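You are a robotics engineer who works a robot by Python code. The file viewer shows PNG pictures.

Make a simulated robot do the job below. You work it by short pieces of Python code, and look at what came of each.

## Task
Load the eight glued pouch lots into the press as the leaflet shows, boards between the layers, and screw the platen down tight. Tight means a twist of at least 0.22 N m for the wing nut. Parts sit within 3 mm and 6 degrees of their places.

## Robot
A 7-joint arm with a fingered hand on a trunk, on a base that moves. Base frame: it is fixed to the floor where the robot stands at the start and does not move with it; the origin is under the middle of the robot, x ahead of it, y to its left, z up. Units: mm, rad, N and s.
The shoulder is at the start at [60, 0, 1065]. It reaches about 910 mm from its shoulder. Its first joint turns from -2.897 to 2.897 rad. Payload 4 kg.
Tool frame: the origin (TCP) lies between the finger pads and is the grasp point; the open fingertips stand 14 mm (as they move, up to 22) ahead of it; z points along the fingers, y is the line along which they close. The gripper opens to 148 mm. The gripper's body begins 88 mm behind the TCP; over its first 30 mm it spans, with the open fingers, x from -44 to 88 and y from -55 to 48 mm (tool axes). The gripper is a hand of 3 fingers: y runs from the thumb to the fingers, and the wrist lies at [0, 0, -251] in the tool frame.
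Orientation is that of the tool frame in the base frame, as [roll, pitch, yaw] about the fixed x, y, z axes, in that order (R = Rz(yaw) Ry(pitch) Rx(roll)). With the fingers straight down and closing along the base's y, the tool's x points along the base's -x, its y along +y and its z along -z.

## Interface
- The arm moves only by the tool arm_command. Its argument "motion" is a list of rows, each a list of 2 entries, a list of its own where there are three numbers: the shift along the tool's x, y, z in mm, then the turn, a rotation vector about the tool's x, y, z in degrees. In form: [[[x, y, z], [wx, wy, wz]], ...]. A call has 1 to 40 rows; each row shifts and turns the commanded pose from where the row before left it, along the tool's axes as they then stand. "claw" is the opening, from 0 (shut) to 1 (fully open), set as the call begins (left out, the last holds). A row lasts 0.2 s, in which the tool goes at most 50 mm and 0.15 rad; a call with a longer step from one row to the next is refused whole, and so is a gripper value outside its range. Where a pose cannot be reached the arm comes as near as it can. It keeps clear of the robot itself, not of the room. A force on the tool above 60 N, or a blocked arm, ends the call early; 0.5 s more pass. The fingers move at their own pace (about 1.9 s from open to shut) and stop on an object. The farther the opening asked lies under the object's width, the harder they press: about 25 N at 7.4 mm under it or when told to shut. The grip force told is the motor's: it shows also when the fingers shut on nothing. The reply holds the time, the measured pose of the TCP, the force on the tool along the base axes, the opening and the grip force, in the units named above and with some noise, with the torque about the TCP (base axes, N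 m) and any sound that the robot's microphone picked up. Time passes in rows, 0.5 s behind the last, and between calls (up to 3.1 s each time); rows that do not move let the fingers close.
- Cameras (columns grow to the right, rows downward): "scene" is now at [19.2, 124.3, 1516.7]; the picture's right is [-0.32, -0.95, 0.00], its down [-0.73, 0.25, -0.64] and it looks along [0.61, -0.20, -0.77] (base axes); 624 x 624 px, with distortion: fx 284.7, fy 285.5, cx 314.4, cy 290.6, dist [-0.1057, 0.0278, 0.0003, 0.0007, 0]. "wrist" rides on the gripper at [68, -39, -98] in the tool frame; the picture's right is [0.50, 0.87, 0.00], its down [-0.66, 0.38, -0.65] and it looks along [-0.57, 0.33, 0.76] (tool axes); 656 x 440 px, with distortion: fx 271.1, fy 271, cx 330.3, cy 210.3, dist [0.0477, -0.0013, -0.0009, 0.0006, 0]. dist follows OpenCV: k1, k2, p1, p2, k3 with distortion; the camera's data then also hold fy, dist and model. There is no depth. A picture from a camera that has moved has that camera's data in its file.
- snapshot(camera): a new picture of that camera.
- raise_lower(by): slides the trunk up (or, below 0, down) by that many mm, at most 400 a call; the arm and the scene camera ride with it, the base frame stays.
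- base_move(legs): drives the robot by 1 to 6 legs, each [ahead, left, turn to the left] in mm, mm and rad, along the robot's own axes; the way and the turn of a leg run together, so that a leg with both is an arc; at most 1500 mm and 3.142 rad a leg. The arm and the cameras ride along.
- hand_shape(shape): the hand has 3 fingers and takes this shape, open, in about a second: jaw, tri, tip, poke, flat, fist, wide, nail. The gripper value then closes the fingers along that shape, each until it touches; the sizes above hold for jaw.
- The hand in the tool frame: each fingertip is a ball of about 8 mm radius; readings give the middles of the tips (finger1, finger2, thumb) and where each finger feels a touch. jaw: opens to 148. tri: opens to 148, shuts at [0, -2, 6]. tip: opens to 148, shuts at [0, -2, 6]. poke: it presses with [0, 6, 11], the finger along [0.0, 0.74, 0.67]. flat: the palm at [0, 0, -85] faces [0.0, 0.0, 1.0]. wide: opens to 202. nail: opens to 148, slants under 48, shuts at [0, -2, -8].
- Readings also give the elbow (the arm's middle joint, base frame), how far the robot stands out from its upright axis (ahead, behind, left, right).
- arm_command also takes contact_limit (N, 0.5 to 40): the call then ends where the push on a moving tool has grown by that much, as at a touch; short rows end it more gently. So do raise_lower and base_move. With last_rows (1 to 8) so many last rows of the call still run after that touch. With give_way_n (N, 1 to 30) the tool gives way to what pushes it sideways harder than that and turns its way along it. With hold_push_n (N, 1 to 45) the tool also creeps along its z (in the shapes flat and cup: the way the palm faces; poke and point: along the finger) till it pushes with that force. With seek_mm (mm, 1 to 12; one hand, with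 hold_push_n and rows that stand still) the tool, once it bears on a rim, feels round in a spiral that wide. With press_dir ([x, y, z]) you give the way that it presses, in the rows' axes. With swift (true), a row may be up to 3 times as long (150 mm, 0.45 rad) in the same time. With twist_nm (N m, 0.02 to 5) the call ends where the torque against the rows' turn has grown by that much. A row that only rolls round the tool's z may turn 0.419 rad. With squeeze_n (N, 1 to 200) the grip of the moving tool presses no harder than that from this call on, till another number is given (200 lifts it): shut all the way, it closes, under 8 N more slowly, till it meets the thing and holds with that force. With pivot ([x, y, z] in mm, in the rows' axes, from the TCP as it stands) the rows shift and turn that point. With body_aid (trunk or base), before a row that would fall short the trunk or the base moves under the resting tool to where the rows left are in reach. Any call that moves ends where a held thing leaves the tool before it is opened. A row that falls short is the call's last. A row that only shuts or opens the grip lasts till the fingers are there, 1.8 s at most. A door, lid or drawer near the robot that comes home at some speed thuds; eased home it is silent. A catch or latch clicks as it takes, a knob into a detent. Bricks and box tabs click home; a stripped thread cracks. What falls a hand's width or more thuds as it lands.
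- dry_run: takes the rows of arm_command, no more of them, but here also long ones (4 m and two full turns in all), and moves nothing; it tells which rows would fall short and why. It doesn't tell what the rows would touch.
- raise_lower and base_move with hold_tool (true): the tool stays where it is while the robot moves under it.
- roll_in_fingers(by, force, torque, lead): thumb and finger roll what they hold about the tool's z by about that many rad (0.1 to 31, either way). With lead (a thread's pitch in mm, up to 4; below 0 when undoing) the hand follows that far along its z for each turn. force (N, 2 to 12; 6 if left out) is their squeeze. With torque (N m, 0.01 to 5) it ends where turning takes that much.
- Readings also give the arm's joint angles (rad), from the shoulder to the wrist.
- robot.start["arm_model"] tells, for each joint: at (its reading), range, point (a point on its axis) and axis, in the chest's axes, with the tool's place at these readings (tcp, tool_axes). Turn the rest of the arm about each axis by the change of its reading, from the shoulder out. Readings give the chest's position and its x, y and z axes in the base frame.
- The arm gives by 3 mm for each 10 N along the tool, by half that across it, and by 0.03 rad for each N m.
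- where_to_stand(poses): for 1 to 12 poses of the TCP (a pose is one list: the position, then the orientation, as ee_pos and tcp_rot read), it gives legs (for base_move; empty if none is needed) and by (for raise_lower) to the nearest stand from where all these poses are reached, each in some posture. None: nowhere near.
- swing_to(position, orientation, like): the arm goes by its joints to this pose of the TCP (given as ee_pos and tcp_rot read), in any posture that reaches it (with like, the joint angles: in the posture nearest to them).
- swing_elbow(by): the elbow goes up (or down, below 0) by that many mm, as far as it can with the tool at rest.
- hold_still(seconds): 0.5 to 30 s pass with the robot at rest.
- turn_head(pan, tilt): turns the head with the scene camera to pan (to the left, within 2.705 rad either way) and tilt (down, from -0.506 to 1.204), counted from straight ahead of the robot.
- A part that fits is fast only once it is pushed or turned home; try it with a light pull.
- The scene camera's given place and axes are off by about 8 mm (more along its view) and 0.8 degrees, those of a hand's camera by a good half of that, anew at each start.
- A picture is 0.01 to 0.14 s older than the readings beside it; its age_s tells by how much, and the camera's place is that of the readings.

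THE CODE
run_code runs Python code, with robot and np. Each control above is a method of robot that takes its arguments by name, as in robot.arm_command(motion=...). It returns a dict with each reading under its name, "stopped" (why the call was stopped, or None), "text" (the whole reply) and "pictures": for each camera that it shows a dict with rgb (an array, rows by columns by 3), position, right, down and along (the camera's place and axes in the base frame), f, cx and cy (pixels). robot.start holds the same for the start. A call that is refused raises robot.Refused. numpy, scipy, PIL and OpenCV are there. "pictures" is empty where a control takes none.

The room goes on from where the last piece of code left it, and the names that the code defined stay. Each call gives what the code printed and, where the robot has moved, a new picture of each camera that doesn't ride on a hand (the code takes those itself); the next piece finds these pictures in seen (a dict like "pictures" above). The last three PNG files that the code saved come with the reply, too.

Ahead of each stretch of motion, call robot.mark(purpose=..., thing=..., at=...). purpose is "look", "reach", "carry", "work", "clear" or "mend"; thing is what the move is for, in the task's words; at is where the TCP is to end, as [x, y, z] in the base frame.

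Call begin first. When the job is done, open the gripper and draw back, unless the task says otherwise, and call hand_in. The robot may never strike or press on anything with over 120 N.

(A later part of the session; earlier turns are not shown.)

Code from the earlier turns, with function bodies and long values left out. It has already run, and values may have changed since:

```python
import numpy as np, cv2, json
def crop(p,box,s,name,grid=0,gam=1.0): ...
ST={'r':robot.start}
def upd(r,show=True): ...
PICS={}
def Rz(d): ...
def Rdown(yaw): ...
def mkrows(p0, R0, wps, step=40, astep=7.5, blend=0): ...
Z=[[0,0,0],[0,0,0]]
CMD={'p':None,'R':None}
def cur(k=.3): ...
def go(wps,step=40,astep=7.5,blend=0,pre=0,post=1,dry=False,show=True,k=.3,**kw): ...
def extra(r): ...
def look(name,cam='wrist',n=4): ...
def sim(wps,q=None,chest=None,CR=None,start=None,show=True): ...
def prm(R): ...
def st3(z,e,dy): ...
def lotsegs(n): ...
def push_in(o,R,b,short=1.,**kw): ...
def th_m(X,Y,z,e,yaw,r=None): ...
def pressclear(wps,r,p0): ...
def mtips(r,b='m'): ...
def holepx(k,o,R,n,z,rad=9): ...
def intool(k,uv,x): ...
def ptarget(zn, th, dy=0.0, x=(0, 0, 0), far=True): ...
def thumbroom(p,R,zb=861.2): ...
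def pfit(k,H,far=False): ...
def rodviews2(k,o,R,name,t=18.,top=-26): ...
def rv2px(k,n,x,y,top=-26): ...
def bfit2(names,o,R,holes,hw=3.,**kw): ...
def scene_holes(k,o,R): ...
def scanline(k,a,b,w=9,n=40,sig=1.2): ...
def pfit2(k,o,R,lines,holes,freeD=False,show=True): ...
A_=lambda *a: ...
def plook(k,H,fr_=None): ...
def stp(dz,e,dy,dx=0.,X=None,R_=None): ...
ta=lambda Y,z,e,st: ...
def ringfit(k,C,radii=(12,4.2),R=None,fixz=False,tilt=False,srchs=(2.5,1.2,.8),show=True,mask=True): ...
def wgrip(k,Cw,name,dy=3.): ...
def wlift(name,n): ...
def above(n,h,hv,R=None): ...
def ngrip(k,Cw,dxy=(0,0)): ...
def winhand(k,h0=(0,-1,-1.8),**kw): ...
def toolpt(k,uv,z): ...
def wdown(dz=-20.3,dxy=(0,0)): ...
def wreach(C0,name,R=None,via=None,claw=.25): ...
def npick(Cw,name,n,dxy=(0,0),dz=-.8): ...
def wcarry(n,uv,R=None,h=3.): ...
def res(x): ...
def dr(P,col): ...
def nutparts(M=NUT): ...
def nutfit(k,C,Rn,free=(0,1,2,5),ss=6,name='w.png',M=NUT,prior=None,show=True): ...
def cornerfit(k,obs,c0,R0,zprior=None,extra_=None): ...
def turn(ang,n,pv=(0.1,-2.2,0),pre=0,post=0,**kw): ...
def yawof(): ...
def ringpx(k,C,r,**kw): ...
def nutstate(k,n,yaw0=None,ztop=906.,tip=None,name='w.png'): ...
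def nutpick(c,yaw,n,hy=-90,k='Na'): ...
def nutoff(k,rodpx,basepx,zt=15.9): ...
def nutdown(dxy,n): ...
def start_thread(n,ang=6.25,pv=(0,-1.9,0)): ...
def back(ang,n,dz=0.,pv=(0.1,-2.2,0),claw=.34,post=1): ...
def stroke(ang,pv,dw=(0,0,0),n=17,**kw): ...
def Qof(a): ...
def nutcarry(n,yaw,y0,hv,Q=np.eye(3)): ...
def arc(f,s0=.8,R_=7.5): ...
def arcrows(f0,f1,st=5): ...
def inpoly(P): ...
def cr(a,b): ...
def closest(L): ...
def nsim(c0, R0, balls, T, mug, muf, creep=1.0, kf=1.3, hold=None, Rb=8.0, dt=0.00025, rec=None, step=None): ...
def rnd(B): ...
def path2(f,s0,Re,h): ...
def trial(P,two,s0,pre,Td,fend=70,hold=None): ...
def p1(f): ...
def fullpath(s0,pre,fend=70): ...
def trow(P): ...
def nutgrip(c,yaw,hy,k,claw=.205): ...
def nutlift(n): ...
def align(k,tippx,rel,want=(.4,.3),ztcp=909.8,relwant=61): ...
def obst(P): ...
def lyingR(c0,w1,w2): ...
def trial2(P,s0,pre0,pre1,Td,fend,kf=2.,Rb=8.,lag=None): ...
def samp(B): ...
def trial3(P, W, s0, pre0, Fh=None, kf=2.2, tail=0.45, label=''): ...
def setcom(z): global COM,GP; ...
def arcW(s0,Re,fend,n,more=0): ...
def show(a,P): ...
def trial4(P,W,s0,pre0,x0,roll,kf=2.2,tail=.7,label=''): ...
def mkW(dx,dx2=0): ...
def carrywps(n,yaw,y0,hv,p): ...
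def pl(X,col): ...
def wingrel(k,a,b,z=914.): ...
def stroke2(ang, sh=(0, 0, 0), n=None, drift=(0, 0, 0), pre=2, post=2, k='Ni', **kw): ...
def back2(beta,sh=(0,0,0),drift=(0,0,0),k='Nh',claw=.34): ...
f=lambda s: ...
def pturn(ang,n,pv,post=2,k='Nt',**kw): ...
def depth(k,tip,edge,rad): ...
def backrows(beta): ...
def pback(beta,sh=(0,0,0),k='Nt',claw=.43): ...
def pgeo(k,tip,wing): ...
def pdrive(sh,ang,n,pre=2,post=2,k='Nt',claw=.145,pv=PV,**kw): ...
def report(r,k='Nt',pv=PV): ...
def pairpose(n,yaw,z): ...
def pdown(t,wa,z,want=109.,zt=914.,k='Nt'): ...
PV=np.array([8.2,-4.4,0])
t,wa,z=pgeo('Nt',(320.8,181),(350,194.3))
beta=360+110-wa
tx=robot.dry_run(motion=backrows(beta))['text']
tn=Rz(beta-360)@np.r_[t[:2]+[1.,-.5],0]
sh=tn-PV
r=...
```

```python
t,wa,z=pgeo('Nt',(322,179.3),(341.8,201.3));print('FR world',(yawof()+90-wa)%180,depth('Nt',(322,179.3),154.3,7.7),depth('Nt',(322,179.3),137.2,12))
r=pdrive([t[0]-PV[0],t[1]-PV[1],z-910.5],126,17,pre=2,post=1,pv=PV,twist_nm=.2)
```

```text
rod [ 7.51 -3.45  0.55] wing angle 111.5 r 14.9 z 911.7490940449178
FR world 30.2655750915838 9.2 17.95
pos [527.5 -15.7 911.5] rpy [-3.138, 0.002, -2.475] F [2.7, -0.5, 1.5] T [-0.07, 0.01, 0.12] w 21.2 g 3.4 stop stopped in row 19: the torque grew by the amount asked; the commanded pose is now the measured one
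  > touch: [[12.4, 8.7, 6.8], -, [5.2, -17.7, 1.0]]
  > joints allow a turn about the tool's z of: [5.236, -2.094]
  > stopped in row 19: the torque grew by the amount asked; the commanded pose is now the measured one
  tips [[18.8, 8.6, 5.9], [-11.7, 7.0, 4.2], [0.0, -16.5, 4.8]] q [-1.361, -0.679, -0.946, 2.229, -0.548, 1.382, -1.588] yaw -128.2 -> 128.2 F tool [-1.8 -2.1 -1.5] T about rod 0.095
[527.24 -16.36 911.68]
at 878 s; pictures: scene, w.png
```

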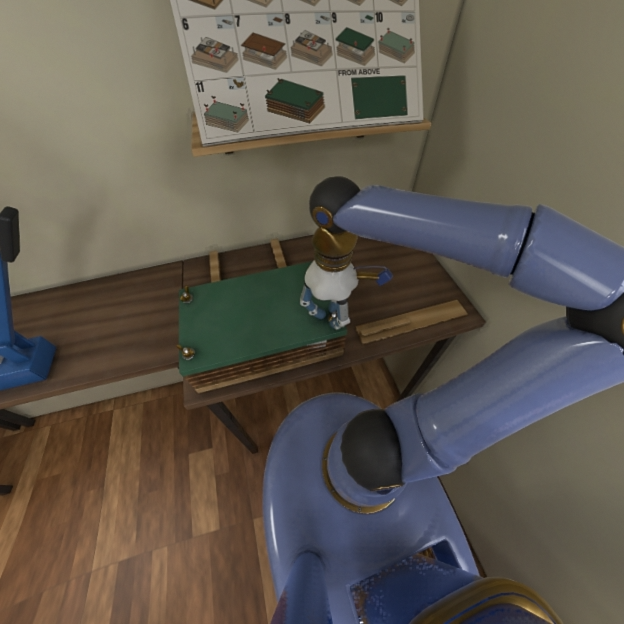

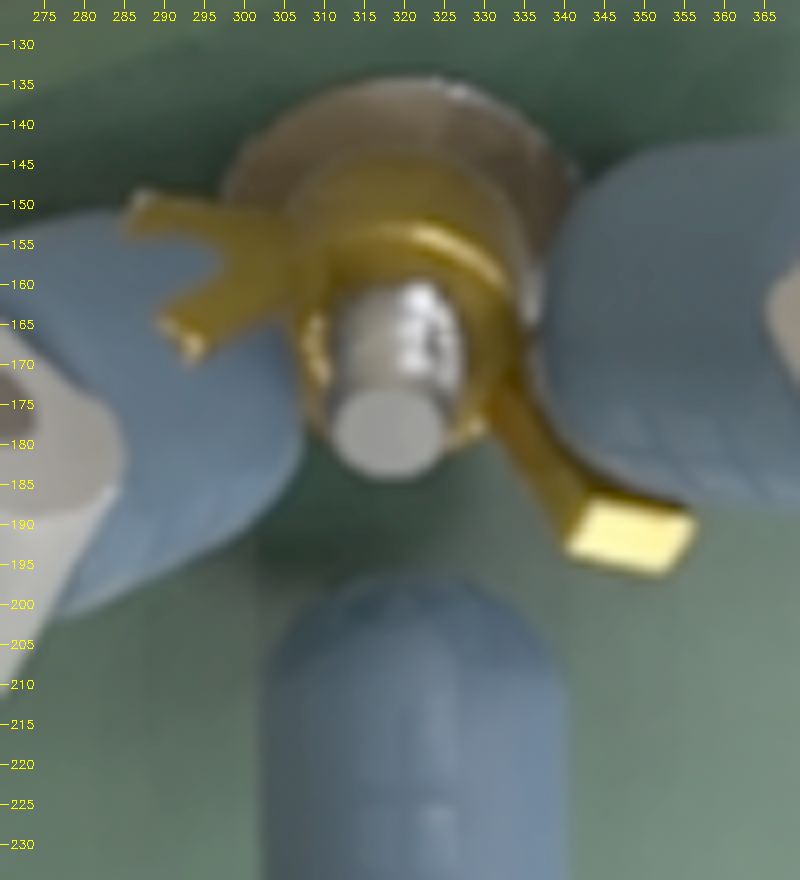

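```python
t,wa,z=pgeo('Nt',(318.2,178.6),(348.3,191.4));print('FR world',(yawof()+90-wa)%180,depth('Nt',(318.2,178.6),152.6,7.7),depth('Nt',(318.2,178.6),134.2,12))
def pleave(n,k):
    robot.mark(purpose='clear',thing='wing nut',at=[*np.round(ST['r']['ee_pos'][:2],1).tolist(),934])
    dz=934.5-ST['r']['ee_pos'][2]
    r=upd(robot.arm_command(motion=[[[0,0,0],[0,0,-7.]],[[0,0,-2],[0,0,-7.]],[[0,0,-(dz-2)/2],[0,0,0.]],[[0,0,-(dz-2)/2],[0,0,0.]]],pivot=[8.5,-4.4,0],claw=.26));CMD['p']=None;extra(r);print(r['fingertips'],yawof())
    look(k,n=10);crop(PICS[k],(270,105,370,215),8,'a.png',5,gam=.6);print(PICS[k]['tcp'])
def pgoto(n,y0,y1,check=361):
    p,R=cur(0);P1,R1=pairpose(n,y1,934.5);wps=[((p+P1)/2+[0,0,6],Rdown((y0+y1)/2)),(P1,R1)]
    sim(wps+[pairpose(n,y1-a,911) for a in range(0,check,60)])
    robot.mark(purpose='reach',thing='wing nut',at=pairpose(n,y1,911)[0].round(1).tolist())
    r=go(wps,step=34,astep=8.4,blend=1,k=0,post=1)
    look('Nt',n=10);crop(PICS['Nt'],(270,105,370,215),8,'w.png',5,gam=.6);print(PICS['Nt']['tcp'],r['joint angles'])
pleave('FR','FR1')
p,R=cur(0);P1,R1=pairpose('BL',174,934.5)
q=sim([((p+P1)/2+[0,0,6],Rdown(158)),(P1,R1)]+[pairpose('BL',174-a,911) for a in range(0,301,45)])
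```

```text
rod [ 7.1  -5.19  0.39] wing angle 83.7 r 15.2 z 911.5893456994538
FR world 134.4761247307007 10.0 20.05
pos [525.2 -16.2 932.2] rpy [-3.137, 0.003, -2.235] F [-0.7, 0.3, -0.2] T [-0.03, -0.02, -0.03] w 37.7 g 0.0 stop None
  > joints allow a turn about the tool's z of: [5.585, -1.745]
[[24.4, 13.3, 5.9], [-23.7, 13.3, 6.1], [0.0, -26.9, 5.8]] 141.9
[525.31 -14.62 932.84]
[598. 129. 940.] clear 91 rods err 0.0 q [-2.09 -0.44 -1.37  1.88 -0.44  1.37 -1.93] elbow [ 368. -100. 1222.]
[670. 272. 934.] clear 51 ledge err 16.5 q [-2.85 -0.8  -1.61  1.47 -0.81  1.59 -1.86] elbow [ 512.  -34. 1147.]
[670. 272. 911.] clear 63 ledge err 26.0 q [-2.85 -0.8  -1.63  1.49 -0.8   1.59 -1.86] elbow [ 513.  -34. 1147.]
[677. 272. 911.] clear 58 ledge err 28.5 q [-2.85 -0.8  -1.64  1.48 -0.8   1.59 -1.09] elbow [ 513.  -34. 1146.]
[682. 267. 911.] clear 53 ledge err 28.4 q [-2.85 -0.8  -1.65  1.46 -0.8   1.59 -0.33] elbow [ 513.  -34. 1146.]
[682. 259. 911.] clear 42 ledge err 30.3 q [-2.85 -0.75 -1.77  1.47 -0.74  1.47  0.42] elbow [ 503.  -32. 1157.]
[677. 254. 911.] clear 40 ledge err 20.6 q [-2.85 -1.   -1.47  1.47 -1.01  1.69  1.38] elbow [ 548.  -45. 1100.]
[670. 254. 911.] clear 39 ledge err 10.1 q [-2.86 -0.84 -1.64  1.49 -0.84  1.57  2.07] elbow [ 522.  -34. 1137.]
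[665. 260. 911.] clear 56 ledge err 0.3 q [-2.86 -0.9  -1.57  1.5  -0.9   1.61  2.91] elbow [ 532.  -36. 1125.]
at 880 s; pictures: scene, a.png
```

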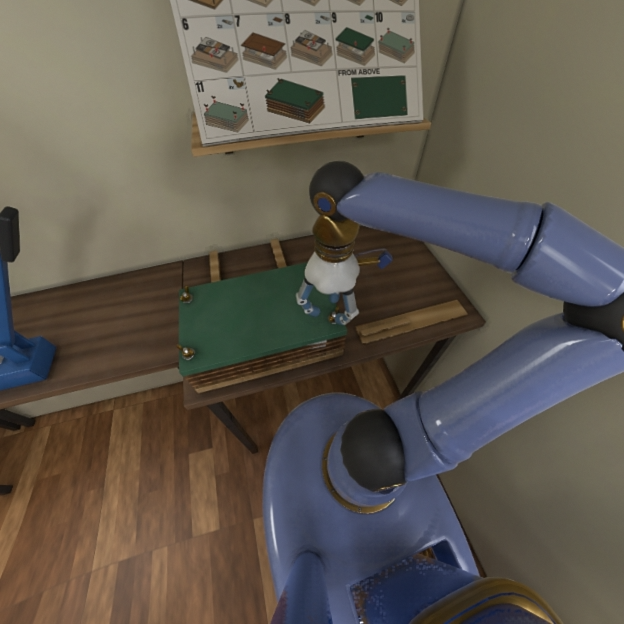

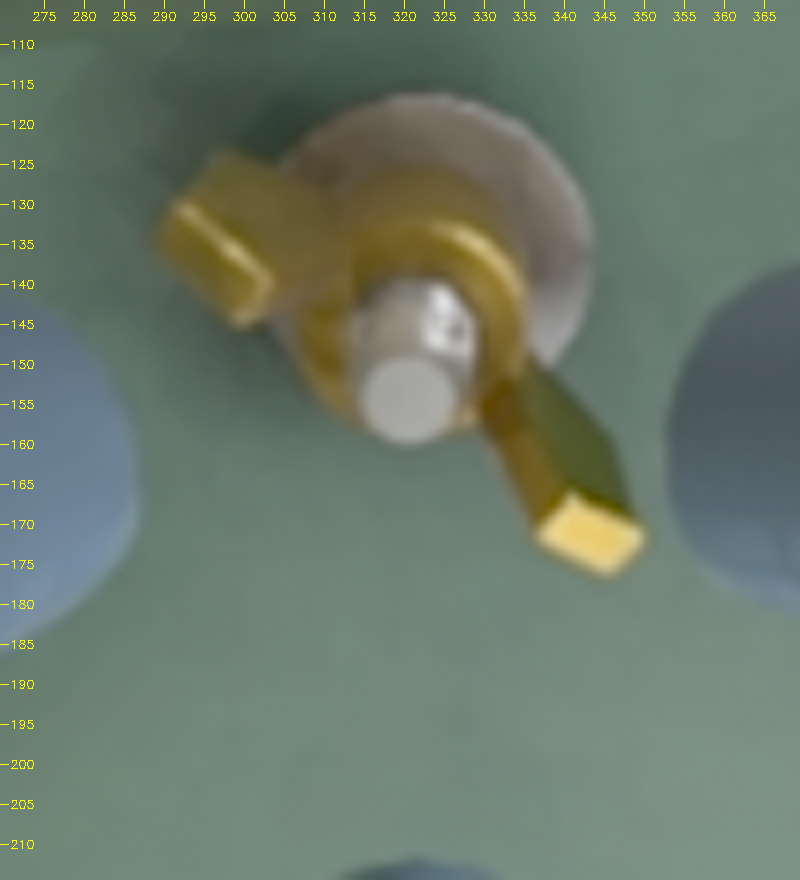

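```python
t,wa,z=pgeo('FR1',(320.5,154.7),(343.3,171.3));print('FR world',(141.9+90-wa)%180,depth('FR1',(320.5,154.7),131.8,7.7))
p,R=cur(0)
wps=[((p+P1)/2+[0,0,6],Rdown(158)),(P1,R1)]+[pairpose('BL',174-a,911) for a in range(0,361,30)]
rows=mkrows(p,R,wps,400,100);print(len(rows));print(robot.dry_run(motion=rows)['text'])
print(robot.dry_run(motion=mkrows(p,R,wps[:3]+[pairpose('BL',174+a,911) for a in range(15,121,15)],400,100))['text'])
```

```text
rod [ 7.73 -4.92 21.32] wing angle 97.2 r 14.9 z 932.5205199759046
FR world 134.73993845714745 10.1
15
every row is in reach
fingertips at the last pose, as now bent (base frame): [[654.0, 248.0, 905.0], [659.0, 295.0, 905.0], [697.0, 268.0, 905.0]]
would fall short: row 9, 10, 11 (row 9: joint 6, 7 at its end (1 is at the shoulder); short by 3.0 mm and 0.14 rad; another posture of the arm reaches the last pose; with body_aid the robot looks for a place from which the rows are in reach)
fingertips at the last pose, as now bent (base frame): [[695.0, 252.0, 905.0], [652.0, 233.0, 905.0], [656.0, 279.0, 905.0]]
at 880 s; pictures: scene
```

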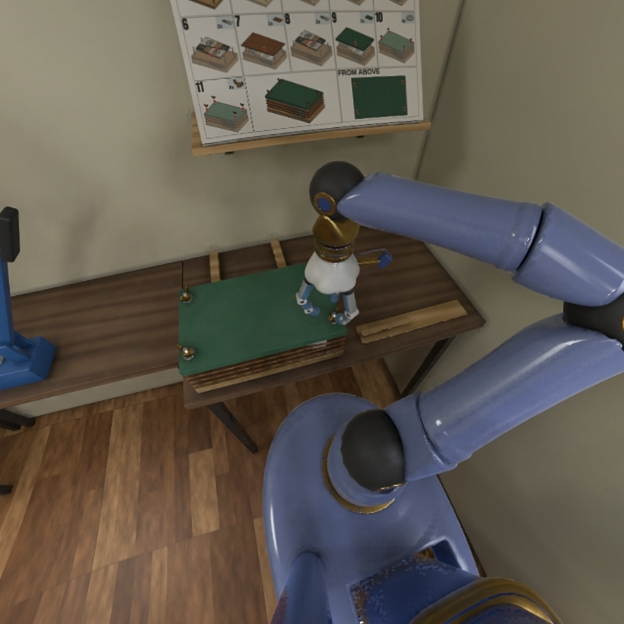

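```python
robot.mark(purpose='reach',thing='wing nut',at=pairpose('BL',174,911)[0].round(1).tolist())
r=go(wps[:2],step=36,astep=8.4,blend=1,k=0,post=1)
look('Nt',n=10);crop(PICS['Nt'],(270,105,370,215),8,'w.png',5,gam=.6);print(PICS['Nt']['tcp'],r['joint angles'],r['elbow'])
```

```text
pos [672.3 271.9 936.4] rpy [-3.139, 0.0, -1.675] F [0.4, 0.2, 0.8] T [-0.01, 0.01, -0.02] w 38.3 g 0.1 stop None
  true [672.14 271.03 937.84] err [ 2.34 -0.65  3.34] [ 0.02 -0.15 -0.13] rows 11
  > joints allow a turn about the tool's z of: [6.109, -0.698]
[672.14 271.03 937.84] [-0.588, 0.387, 0.007, 1.374, -0.003, 1.379, -2.442] [404.4, 90.7, 1213.2]
at 884 s; pictures: scene, w.png
```

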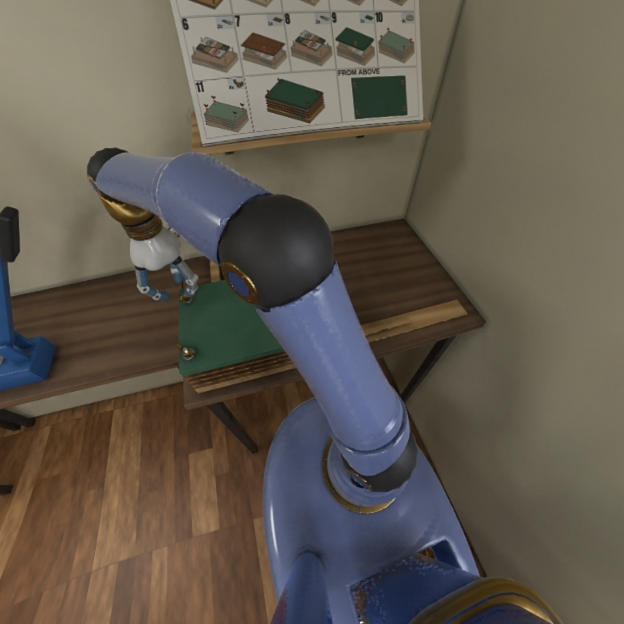

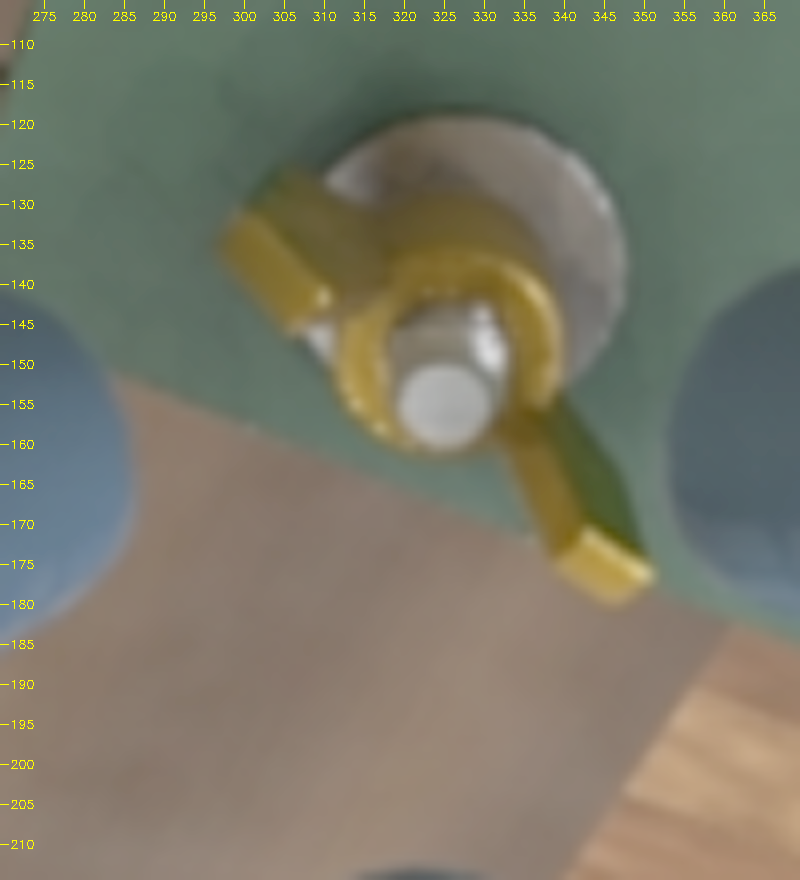

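```python
t,wa,z=pgeo('Nt',(325,155.3),(345,175.5));print('BL world',(yawof()+90-wa)%180,depth('Nt',(325,155.3),135.6,7.7),depth('Nt',(325,155.3),119,12))
r=pdown(t,wa,z,want=111.,zt=912)
```

```text
rod [ 6.24 -1.54 25.92] wing angle 107.1 r 16.0 z 937.1203830546789
BL world 156.91521473423893 7.25 18.6
pos [666.3 272.8 910.3] rpy [-3.14, 0.0, -1.606] F [-0.7, -0.8, -0.5] T [0.03, -0.01, -0.02] w 38.3 g 0.0 stop None
  > joints allow a turn about the tool's z of: [6.283, -0.524]
[[24.4, 13.3, 5.9], [-23.1, 13.9, 5.9], [0.0, -26.9, 5.8]] None 178.0
[665.99 274.77 910.93]
at 885 s; pictures: scene, w.png
```

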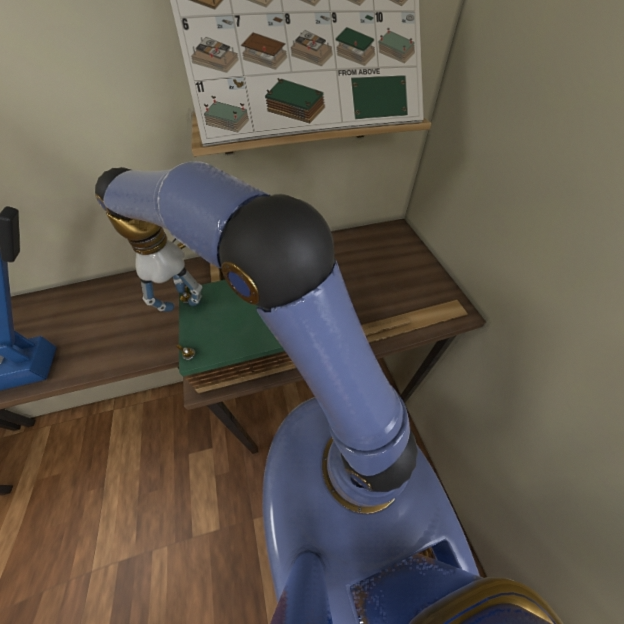

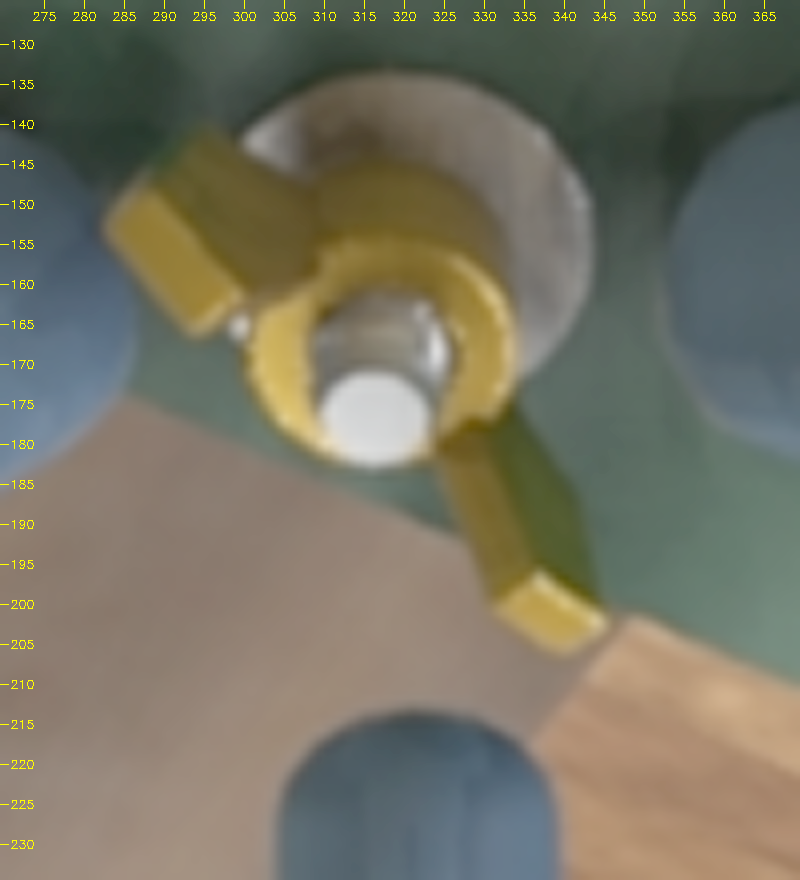

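```python
t,wa,z=pgeo('Nt',(316.3,176.8),(338.3,201.2));print('BL world',(yawof()+90-wa)%180,depth('Nt',(316.3,176.8),154,7.7),depth('Nt',(316.3,176.8),133.4,12))
robot.mark(purpose='work',thing='wing nut',at=pairpose('BL',-145,911)[0].round(1).tolist())
r=pdrive([t[0]-PV[0],t[1]-PV[1],z-911.3],38*8.5,38,pre=1,post=0,pv=PV,twist_nm=.22)
```

```text
rod [ 8.14 -6.68 -0.58] wing angle 112.0 r 16.2 z 910.6163359492775
BL world 156.013497844138 6.8 18.45
pos [663.9 268.6 911.3] rpy [-3.141, 0.0, -0.961] F [0.2, 1.3, 1.0] T [0.0, 0.01, 0.07] w 19.4 g 0.2 stop None
  > touch: [[11.0, 10.2, 6.5], -, [6.7, -19.0, 1.1]]
  > joints allow a turn about the tool's z of: [0.698, -6.109]
  tips [[17.8, 10.2, 7.2], [-16.0, 9.8, 4.8], [0.4, -16.0, 6.3]] q [-1.307, 0.578, -1.075, 1.475, 0.511, 1.391, 2.742] yaw 178.0 -> -145.1 F tool [-1.  -0.9 -1. ] T about rod 0.058
[664.44 269.35 911.61]
at 893 s; pictures: scene, w.png
```

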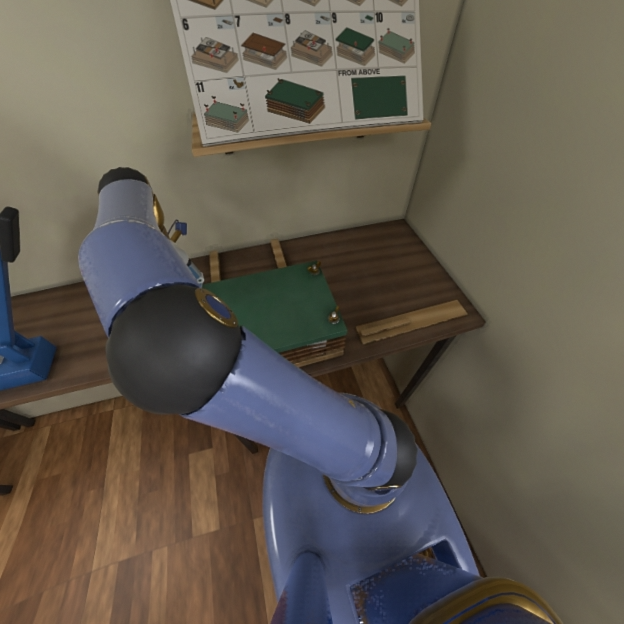

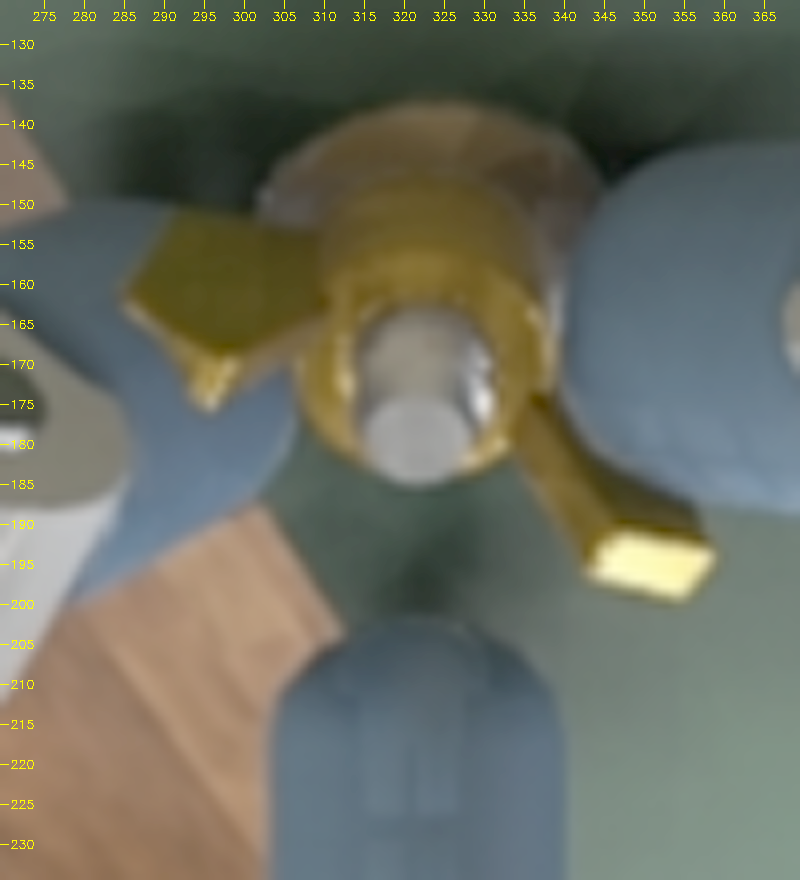

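```python
t,wa,z=pgeo('Nt',(321.7,179.5),(350.8,195.2));print('BL world',(yawof()+90-wa)%180,depth('Nt',(321.7,179.5),156,7.7),depth('Nt',(321.7,179.5),137.2,12))
r=upd(robot.arm_command(motion=[[[0,0,0],[0,0,8.5]]]*4,pivot=PV.tolist(),twist_nm=.16));extra(r)
beta=360+109-wa;tx=robot.dry_run(motion=backrows(beta))['text'];print(beta,tx[:130])
tn=Rz(beta-360)@np.r_[t[:2],0];sh=tn-PV;print(sh)
if tx.startswith('every') and not r['stopped']: r=pback(beta,(sh[0],sh[1],0))
```

```text
rod [ 7.53 -3.61  0.25] wing angle 90.1 r 15.6 z 911.453723198596
BL world 34.84115821010437 7.75 17.85
pos [668.5 274.1 909.8] rpy [-3.135, 0.001, -1.556] F [1.0, 1.7, -0.3] T [-0.01, -0.03, 0.16] w 19.9 g 0.5 stop None
  > touch: [[12.6, 10.2, 6.3], -, [6.1, -20.9, 0.2]]
  > joints allow a turn about the tool's z of: [0.0, -6.283]
378.9411582101044 every row is in reach
fingertips at the last pose, as now bent (base frame): [[667.0, 252.0, 904.0], [655.0, 284.0, 906.0], [684.0
[0.09 3.43 0.  ]
pos [663.5 271.6 910.6] rpy [3.139, -0.004, -1.223] F [-0.1, 0.1, 0.3] T [0.01, -0.01, 0.01] w 62.7 g 0.1 stop None
  > joints allow a turn about the tool's z of: [6.283, 0.0]
[-0.89, 0.401, -0.396, 1.47, 0.154, 1.304, -3.007] -160.1 [[34.2, 19.2, 6.4], [-33.9, 18.9, 5.9], [0.1, -39.9, 5.8]]
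[664.32 270.96 910.42]
at 899 s; pictures: scene, w.png
```

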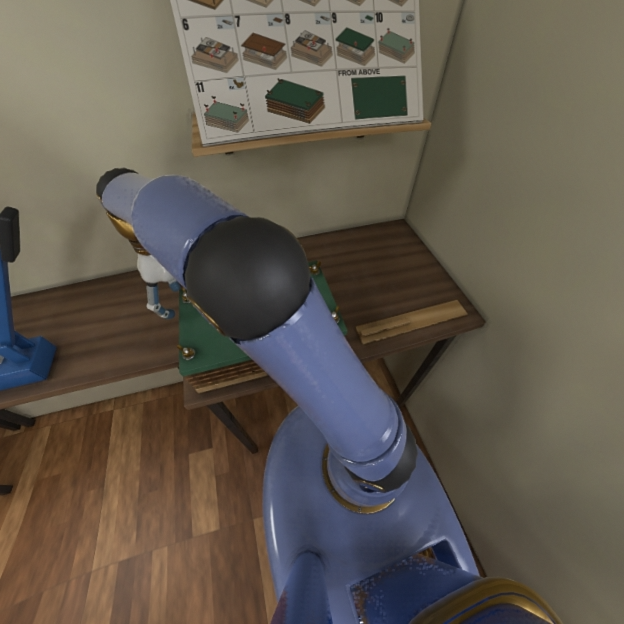

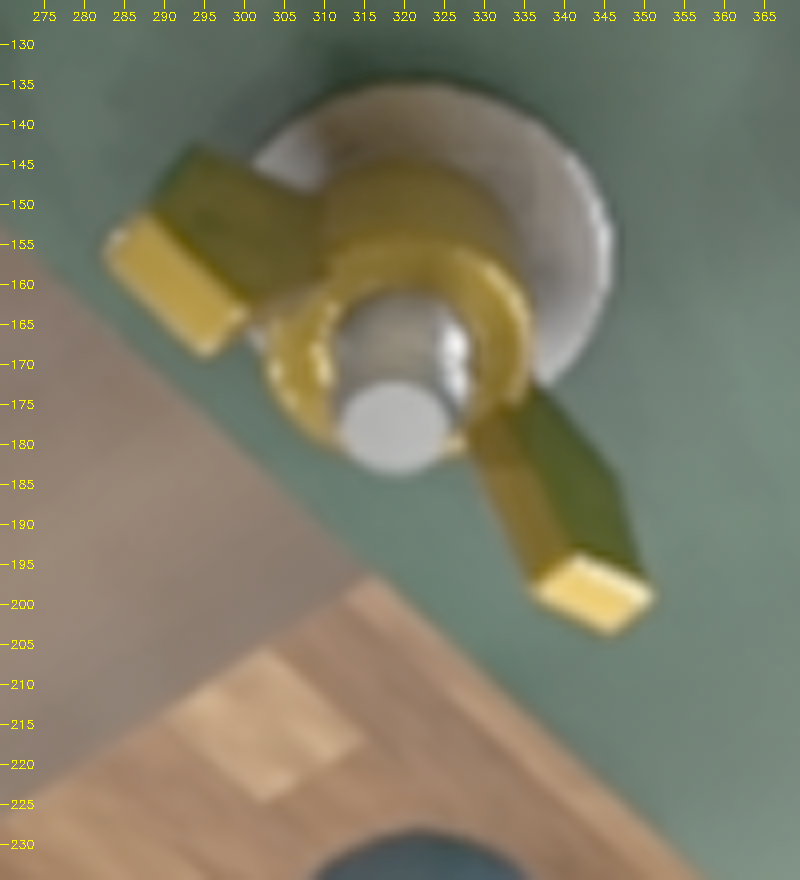

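```python
t,wa,z=pgeo('Nt',(318.8,178),(343.7,198.7));print('BL world',(yawof()+90-wa)%180,depth('Nt',(318.8,178),154.2,7.7),depth('Nt',(318.8,178),134.8,12))
rows=[[[float(t[0]-PV[0]),float(t[1]-PV[1]),float(z-909.8)],[0,0,0]]]+[[[0,0,0],[0,0,6.]]]*3+[[[0,0,0],[0,0,3.5]]]*34+[Z]*2
r=upd(robot.arm_command(motion=rows,pivot=PV.tolist(),claw=0,squeeze_n=9,twist_nm=.35));report(r,pv=PV)
```

```text
rod [ 8.19 -5.42 -0.69] wing angle 102.9 r 15.6 z 910.5115296468693
BL world 6.966365731134431 7.75 18.35
pos [684.  265.9 911.9] rpy [3.14, 0.008, 2.673] F [5.3, 3.0, 6.3] T [-0.05, -0.02, 0.13] w 12.2 g 9.0 stop None
  > mean force: [4.37, 2.98, 6.29]
  > touch: [-, -, [4.4, -12.2, 9.7]]
  > joints allow a turn about the tool's z of: [4.189, -2.443]
  tips [[13.8, 7.5, 5.6], [4.0, 2.9, 3.2], [0.4, -13.2, 5.1]] yaw 63.2 F tool [-2.6  4.6 -6.3] T about rod 0.157
[683.59 266.52 911.17]
at 907 s; pictures: scene, w.png
```

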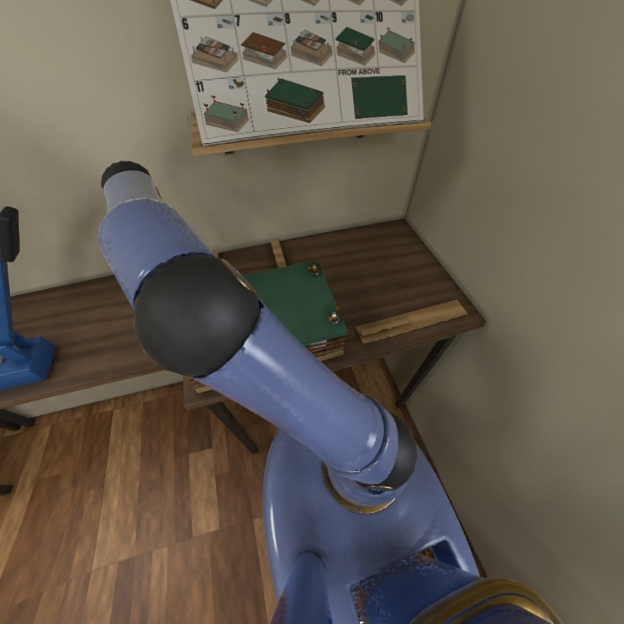

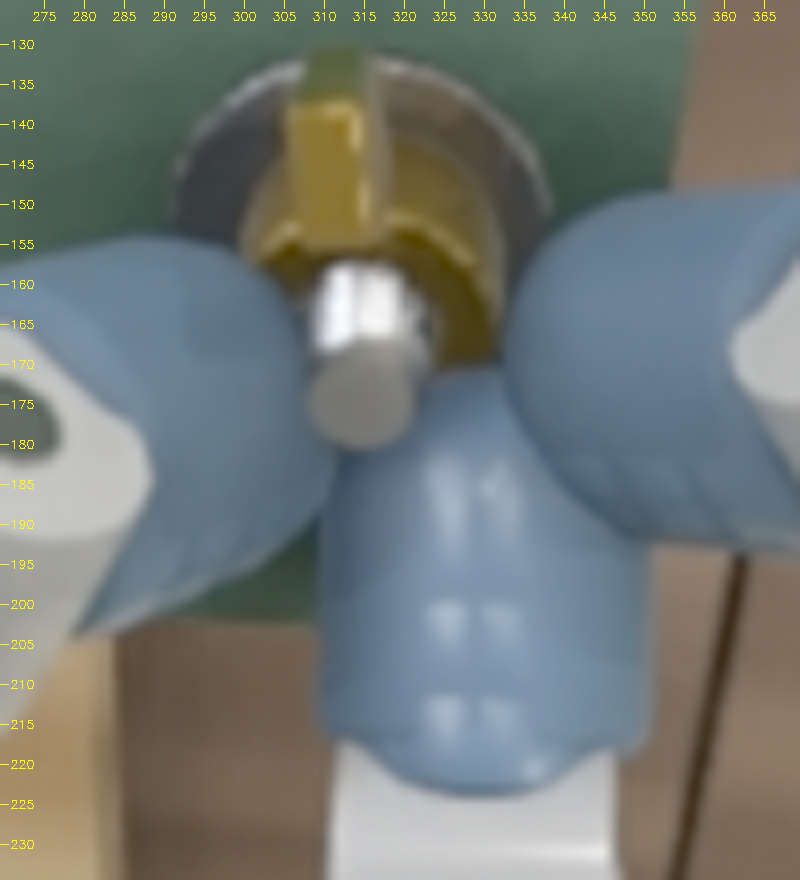

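```python
t=toolpt('Nt',(314.7,174.8),0.3);w=toolpt('Nt',(310.5,146),-1.5);wa=np.degrees(np.arctan2(*(w-t)[1::-1]))%180;print(t,w,wa,'BL world',(yawof()+90-wa)%180)
robot.mark(purpose='mend',thing='wing nut',at=pairpose('BL',10,910)[0].round(1).tolist())
a=wa-92;n=int(np.ceil((a+6)/8.4))
rows=[[[0,0,-1],[0,0,-4.]],[[0,0,0],[0,0,-2.]],Z]+[[[0,0,0],[0,0,float((a+6)/n)]]]*n+[Z]
r=upd(robot.arm_command(motion=rows,pivot=[8,-5,0],claw=.30));report(r,pv=PV)
```

```text
[ 8.2  -7.56  0.3 ] [ 20.89 -15.96  -1.5 ] 146.5040207132823 BL world 6.695979286717687
pos [678.3 258.1 910.8] rpy [3.14, 0.0, 1.715] F [-0.3, -0.2, -0.3] T [0.02, -0.03, -0.03] w 43.7 g 0.0 stop None
  > joints allow a turn about the tool's z of: [3.316, -3.316]
  tips [[26.4, 15.1, 6.5], [-26.6, 15.4, 5.8], [0.7, -29.4, 5.7]] yaw 8.3 F tool [-0.2 -0.3  0.3] T about rod -0.033
[678.83 257.54 910.46]
at 909 s; pictures: scene, w.png
```

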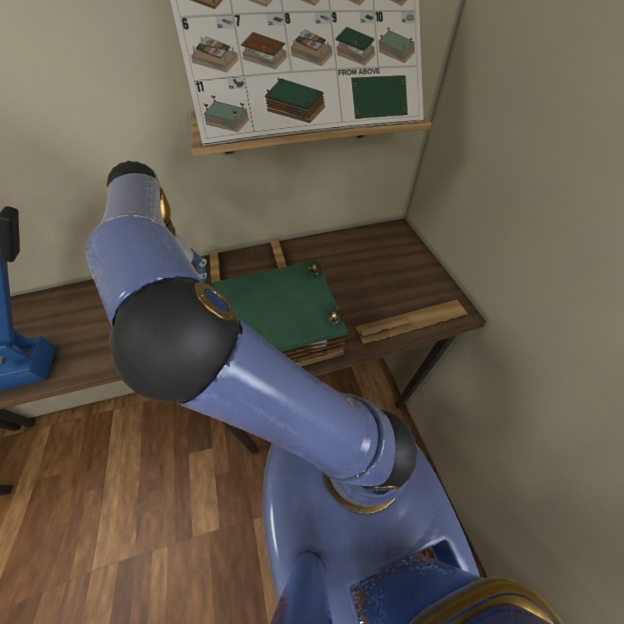

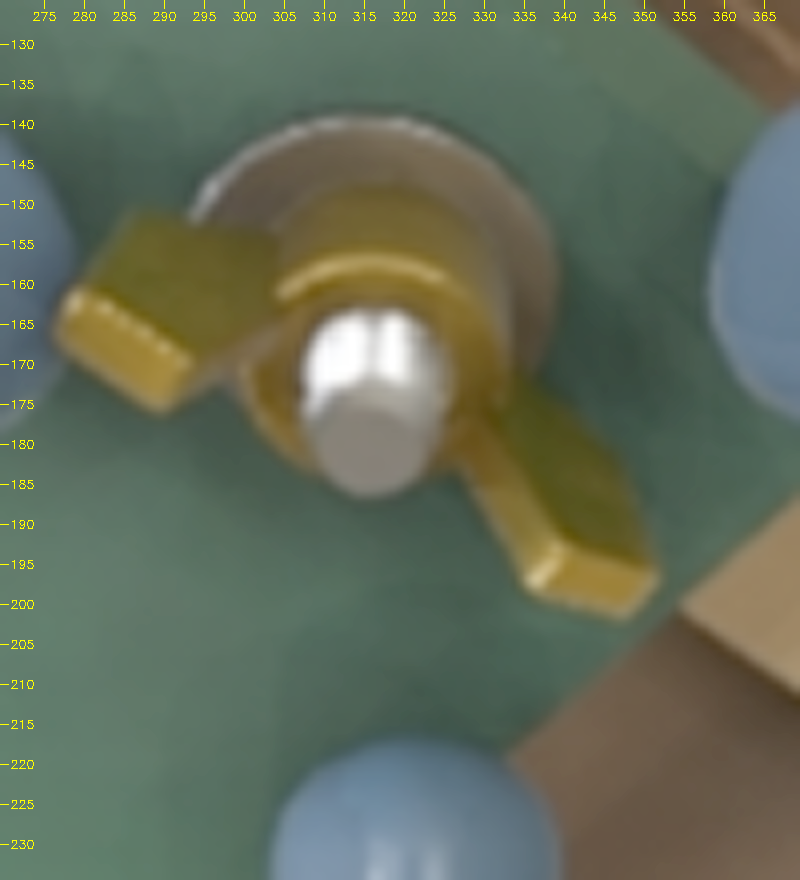

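```python
t,wa,z=pgeo('Nt',(315.8,181),(343.8,197.3));print('BL world',(yawof()+90-wa)%180,depth('Nt',(315.8,181),156.6,7.7))
robot.mark(purpose='work',thing='wing nut',at=pairpose('BL',-10,910)[0].round(1).tolist())
rows=[[[float(t[0]-PV[0]),float(t[1]-PV[1]),float(z-909.8)],[0,0,float(wa-87)]]]
r=upd(robot.arm_command(motion=rows,pivot=PV.tolist()))
r=upd(robot.arm_command(motion=[Z]*2+[[[0,0,0],[0,0,1.8]]]*8+[Z]*2,pivot=PV.tolist(),claw=0,squeeze_n=11,twist_nm=.38));report(r,pv=PV)
```

```text
rod [ 5.99 -5.81 -0.57] wing angle 92.4 r 15.3 z 910.6290739040659
BL world 5.929008188769927 8.5
pos [677.1 254.5 910.9] rpy [3.14, 0.001, 1.624] F [0.3, 0.1, -0.2] T [0.03, 0.0, -0.01] w 43.7 g 0.1 stop None
pos [674.8 253.4 910.5] rpy [-3.138, 0.0, 1.384] F [-1.1, -3.0, 0.3] T [-0.01, -0.02, 0.21] w 13.3 g 11.1 stop None
  > mean force: [-2.34, -3.46, 0.17]
  > touch: [[15.2, 10.1, 6.3], [3.0, -2.0, 6.9], [5.3, -12.4, 3.4]]
  > joints allow a turn about the tool's z of: [2.967, -3.665]
  tips [[20.3, 9.0, 5.4], [-0.8, -0.7, 1.4], [-0.6, -12.4, 5.3]] yaw -10.7 F tool [-3.8 -1.7 -0.2] T about rod 0.180
[673.92 252.38 910.45]
at 914 s; pictures: scene, w.png
```

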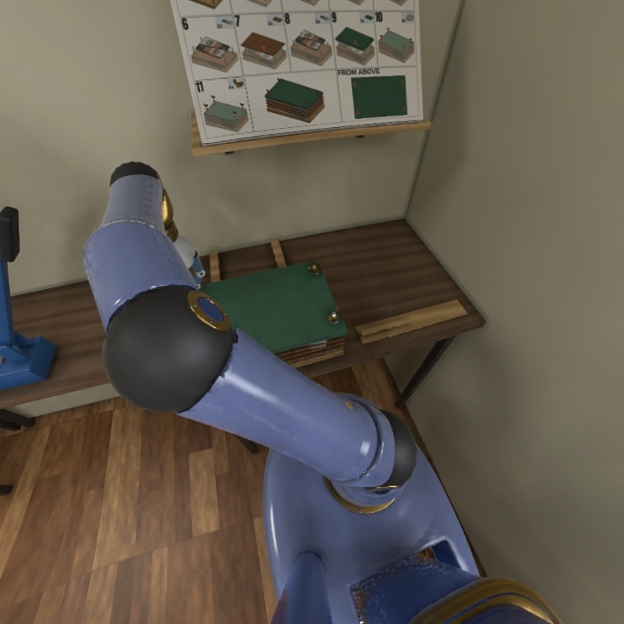

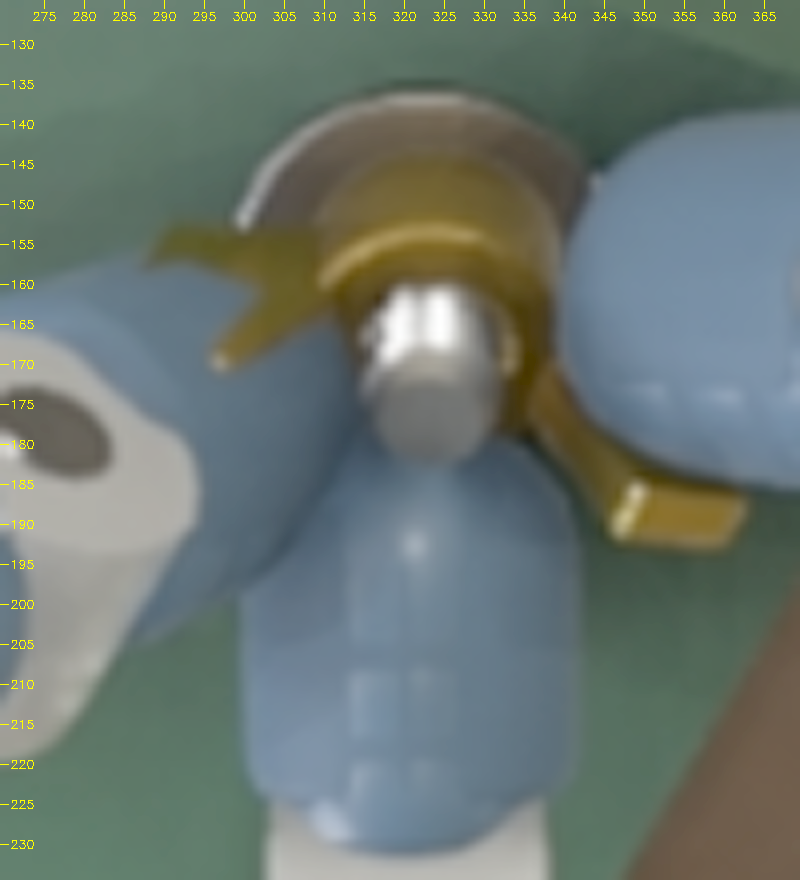

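```python
t,wa,z=pgeo('Nt',(323.2,177.3),(354.6,189.3));print('BL world',(yawof()+90-wa)%180)
r=upd(robot.arm_command(motion=[[[0,0,0],[0,0,2.5]]]*14+[Z]*2,pivot=[8.8,-4.2,0],twist_nm=.16));report(r,pv=t)
```

```text
rod [ 9.52 -3.89 -0.73] wing angle 81.1 r 15.3 z 910.4725192199576
BL world 178.15509578172268
pos [667.1 253.2 910.8] rpy [-3.138, -0.001, 0.772] F [-4.8, -2.3, 0.9] T [0.03, 0.0, 0.32] w 13.7 g 10.6 stop None
  > mean force: [-5.33, -1.65, 1.66]
  > touch: [[16.9, 9.0, 6.6], [2.9, -1.8, 8.4], [6.1, -13.2, 1.0]]
  > joints allow a turn about the tool's z of: [2.443, -4.363]
  tips [[22.5, 7.9, 6.4], [0.9, 1.4, 1.2], [-0.5, -9.4, 3.7]] yaw -45.8 F tool [-5.  -2.5 -1.7] T about rod 0.277
[667.24 254.25 911.  ]
at 918 s; pictures: scene, w.png
```

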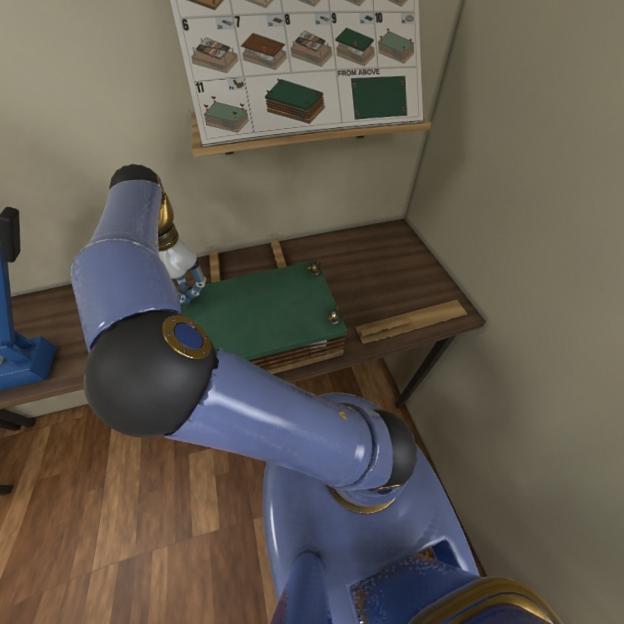

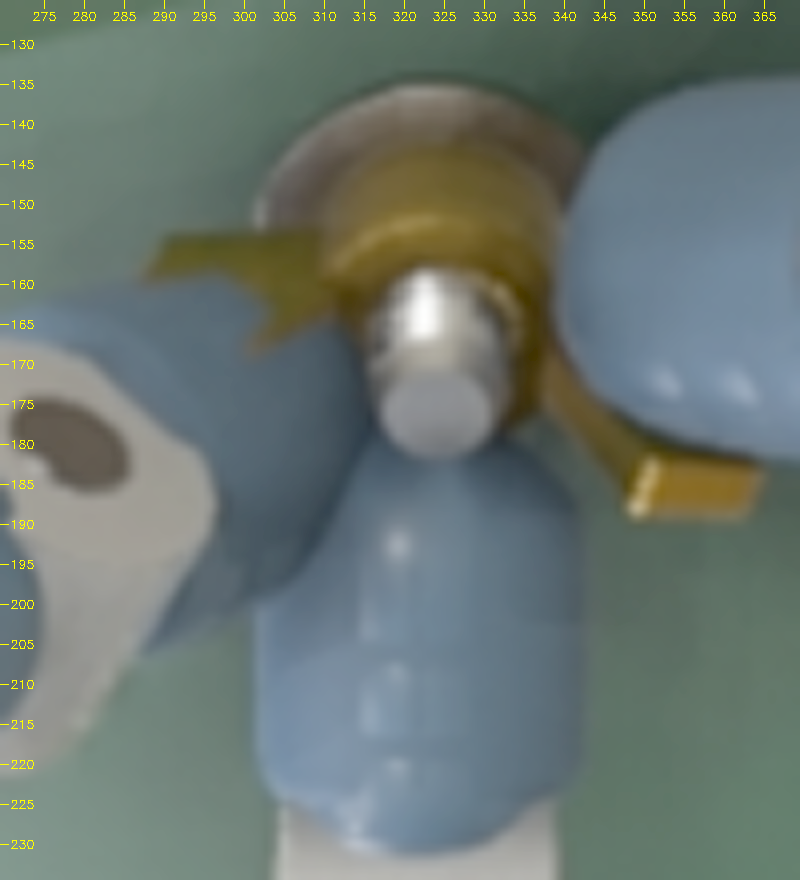

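```python
t,wa,z=pgeo('Nt',(324,176.3),(356.5,185.7));print('BL world',(yawof()+90-wa)%180)
r=upd(robot.arm_command(motion=[[[0,0,0],[0,0,2.2]]]*9+[Z]*2,pivot=[9.3,-4.0,0],squeeze_n=12,twist_nm=.13));report(r,pv=t)
```

```text
rod [ 9.91 -3.7  -0.3 ] wing angle 75.4 r 15.3 z 910.9024026358023
BL world 148.7813178144262
pos [664.1 255.4 911.2] rpy [3.141, 0.001, 0.425] F [-10.3, -1.7, 2.3] T [0.05, -0.11, 0.4] w 13.8 g 12.4 stop None
  > mean force: [-10.03, -2.23, 1.99]
  > touch: [[18.2, 7.6, 5.0], -, [4.2, -12.9, -1.0]]
  > joints allow a turn about the tool's z of: [2.094, -4.712]
  tips [[23.1, 4.5, 5.2], [2.0, 1.3, 0.2], [0.2, -7.9, 2.9]] yaw -65.6 F tool [-10.1  -2.1  -2. ] T about rod 0.342
[663.15 255.82 910.45]
at 922 s; pictures: scene, w.png
```

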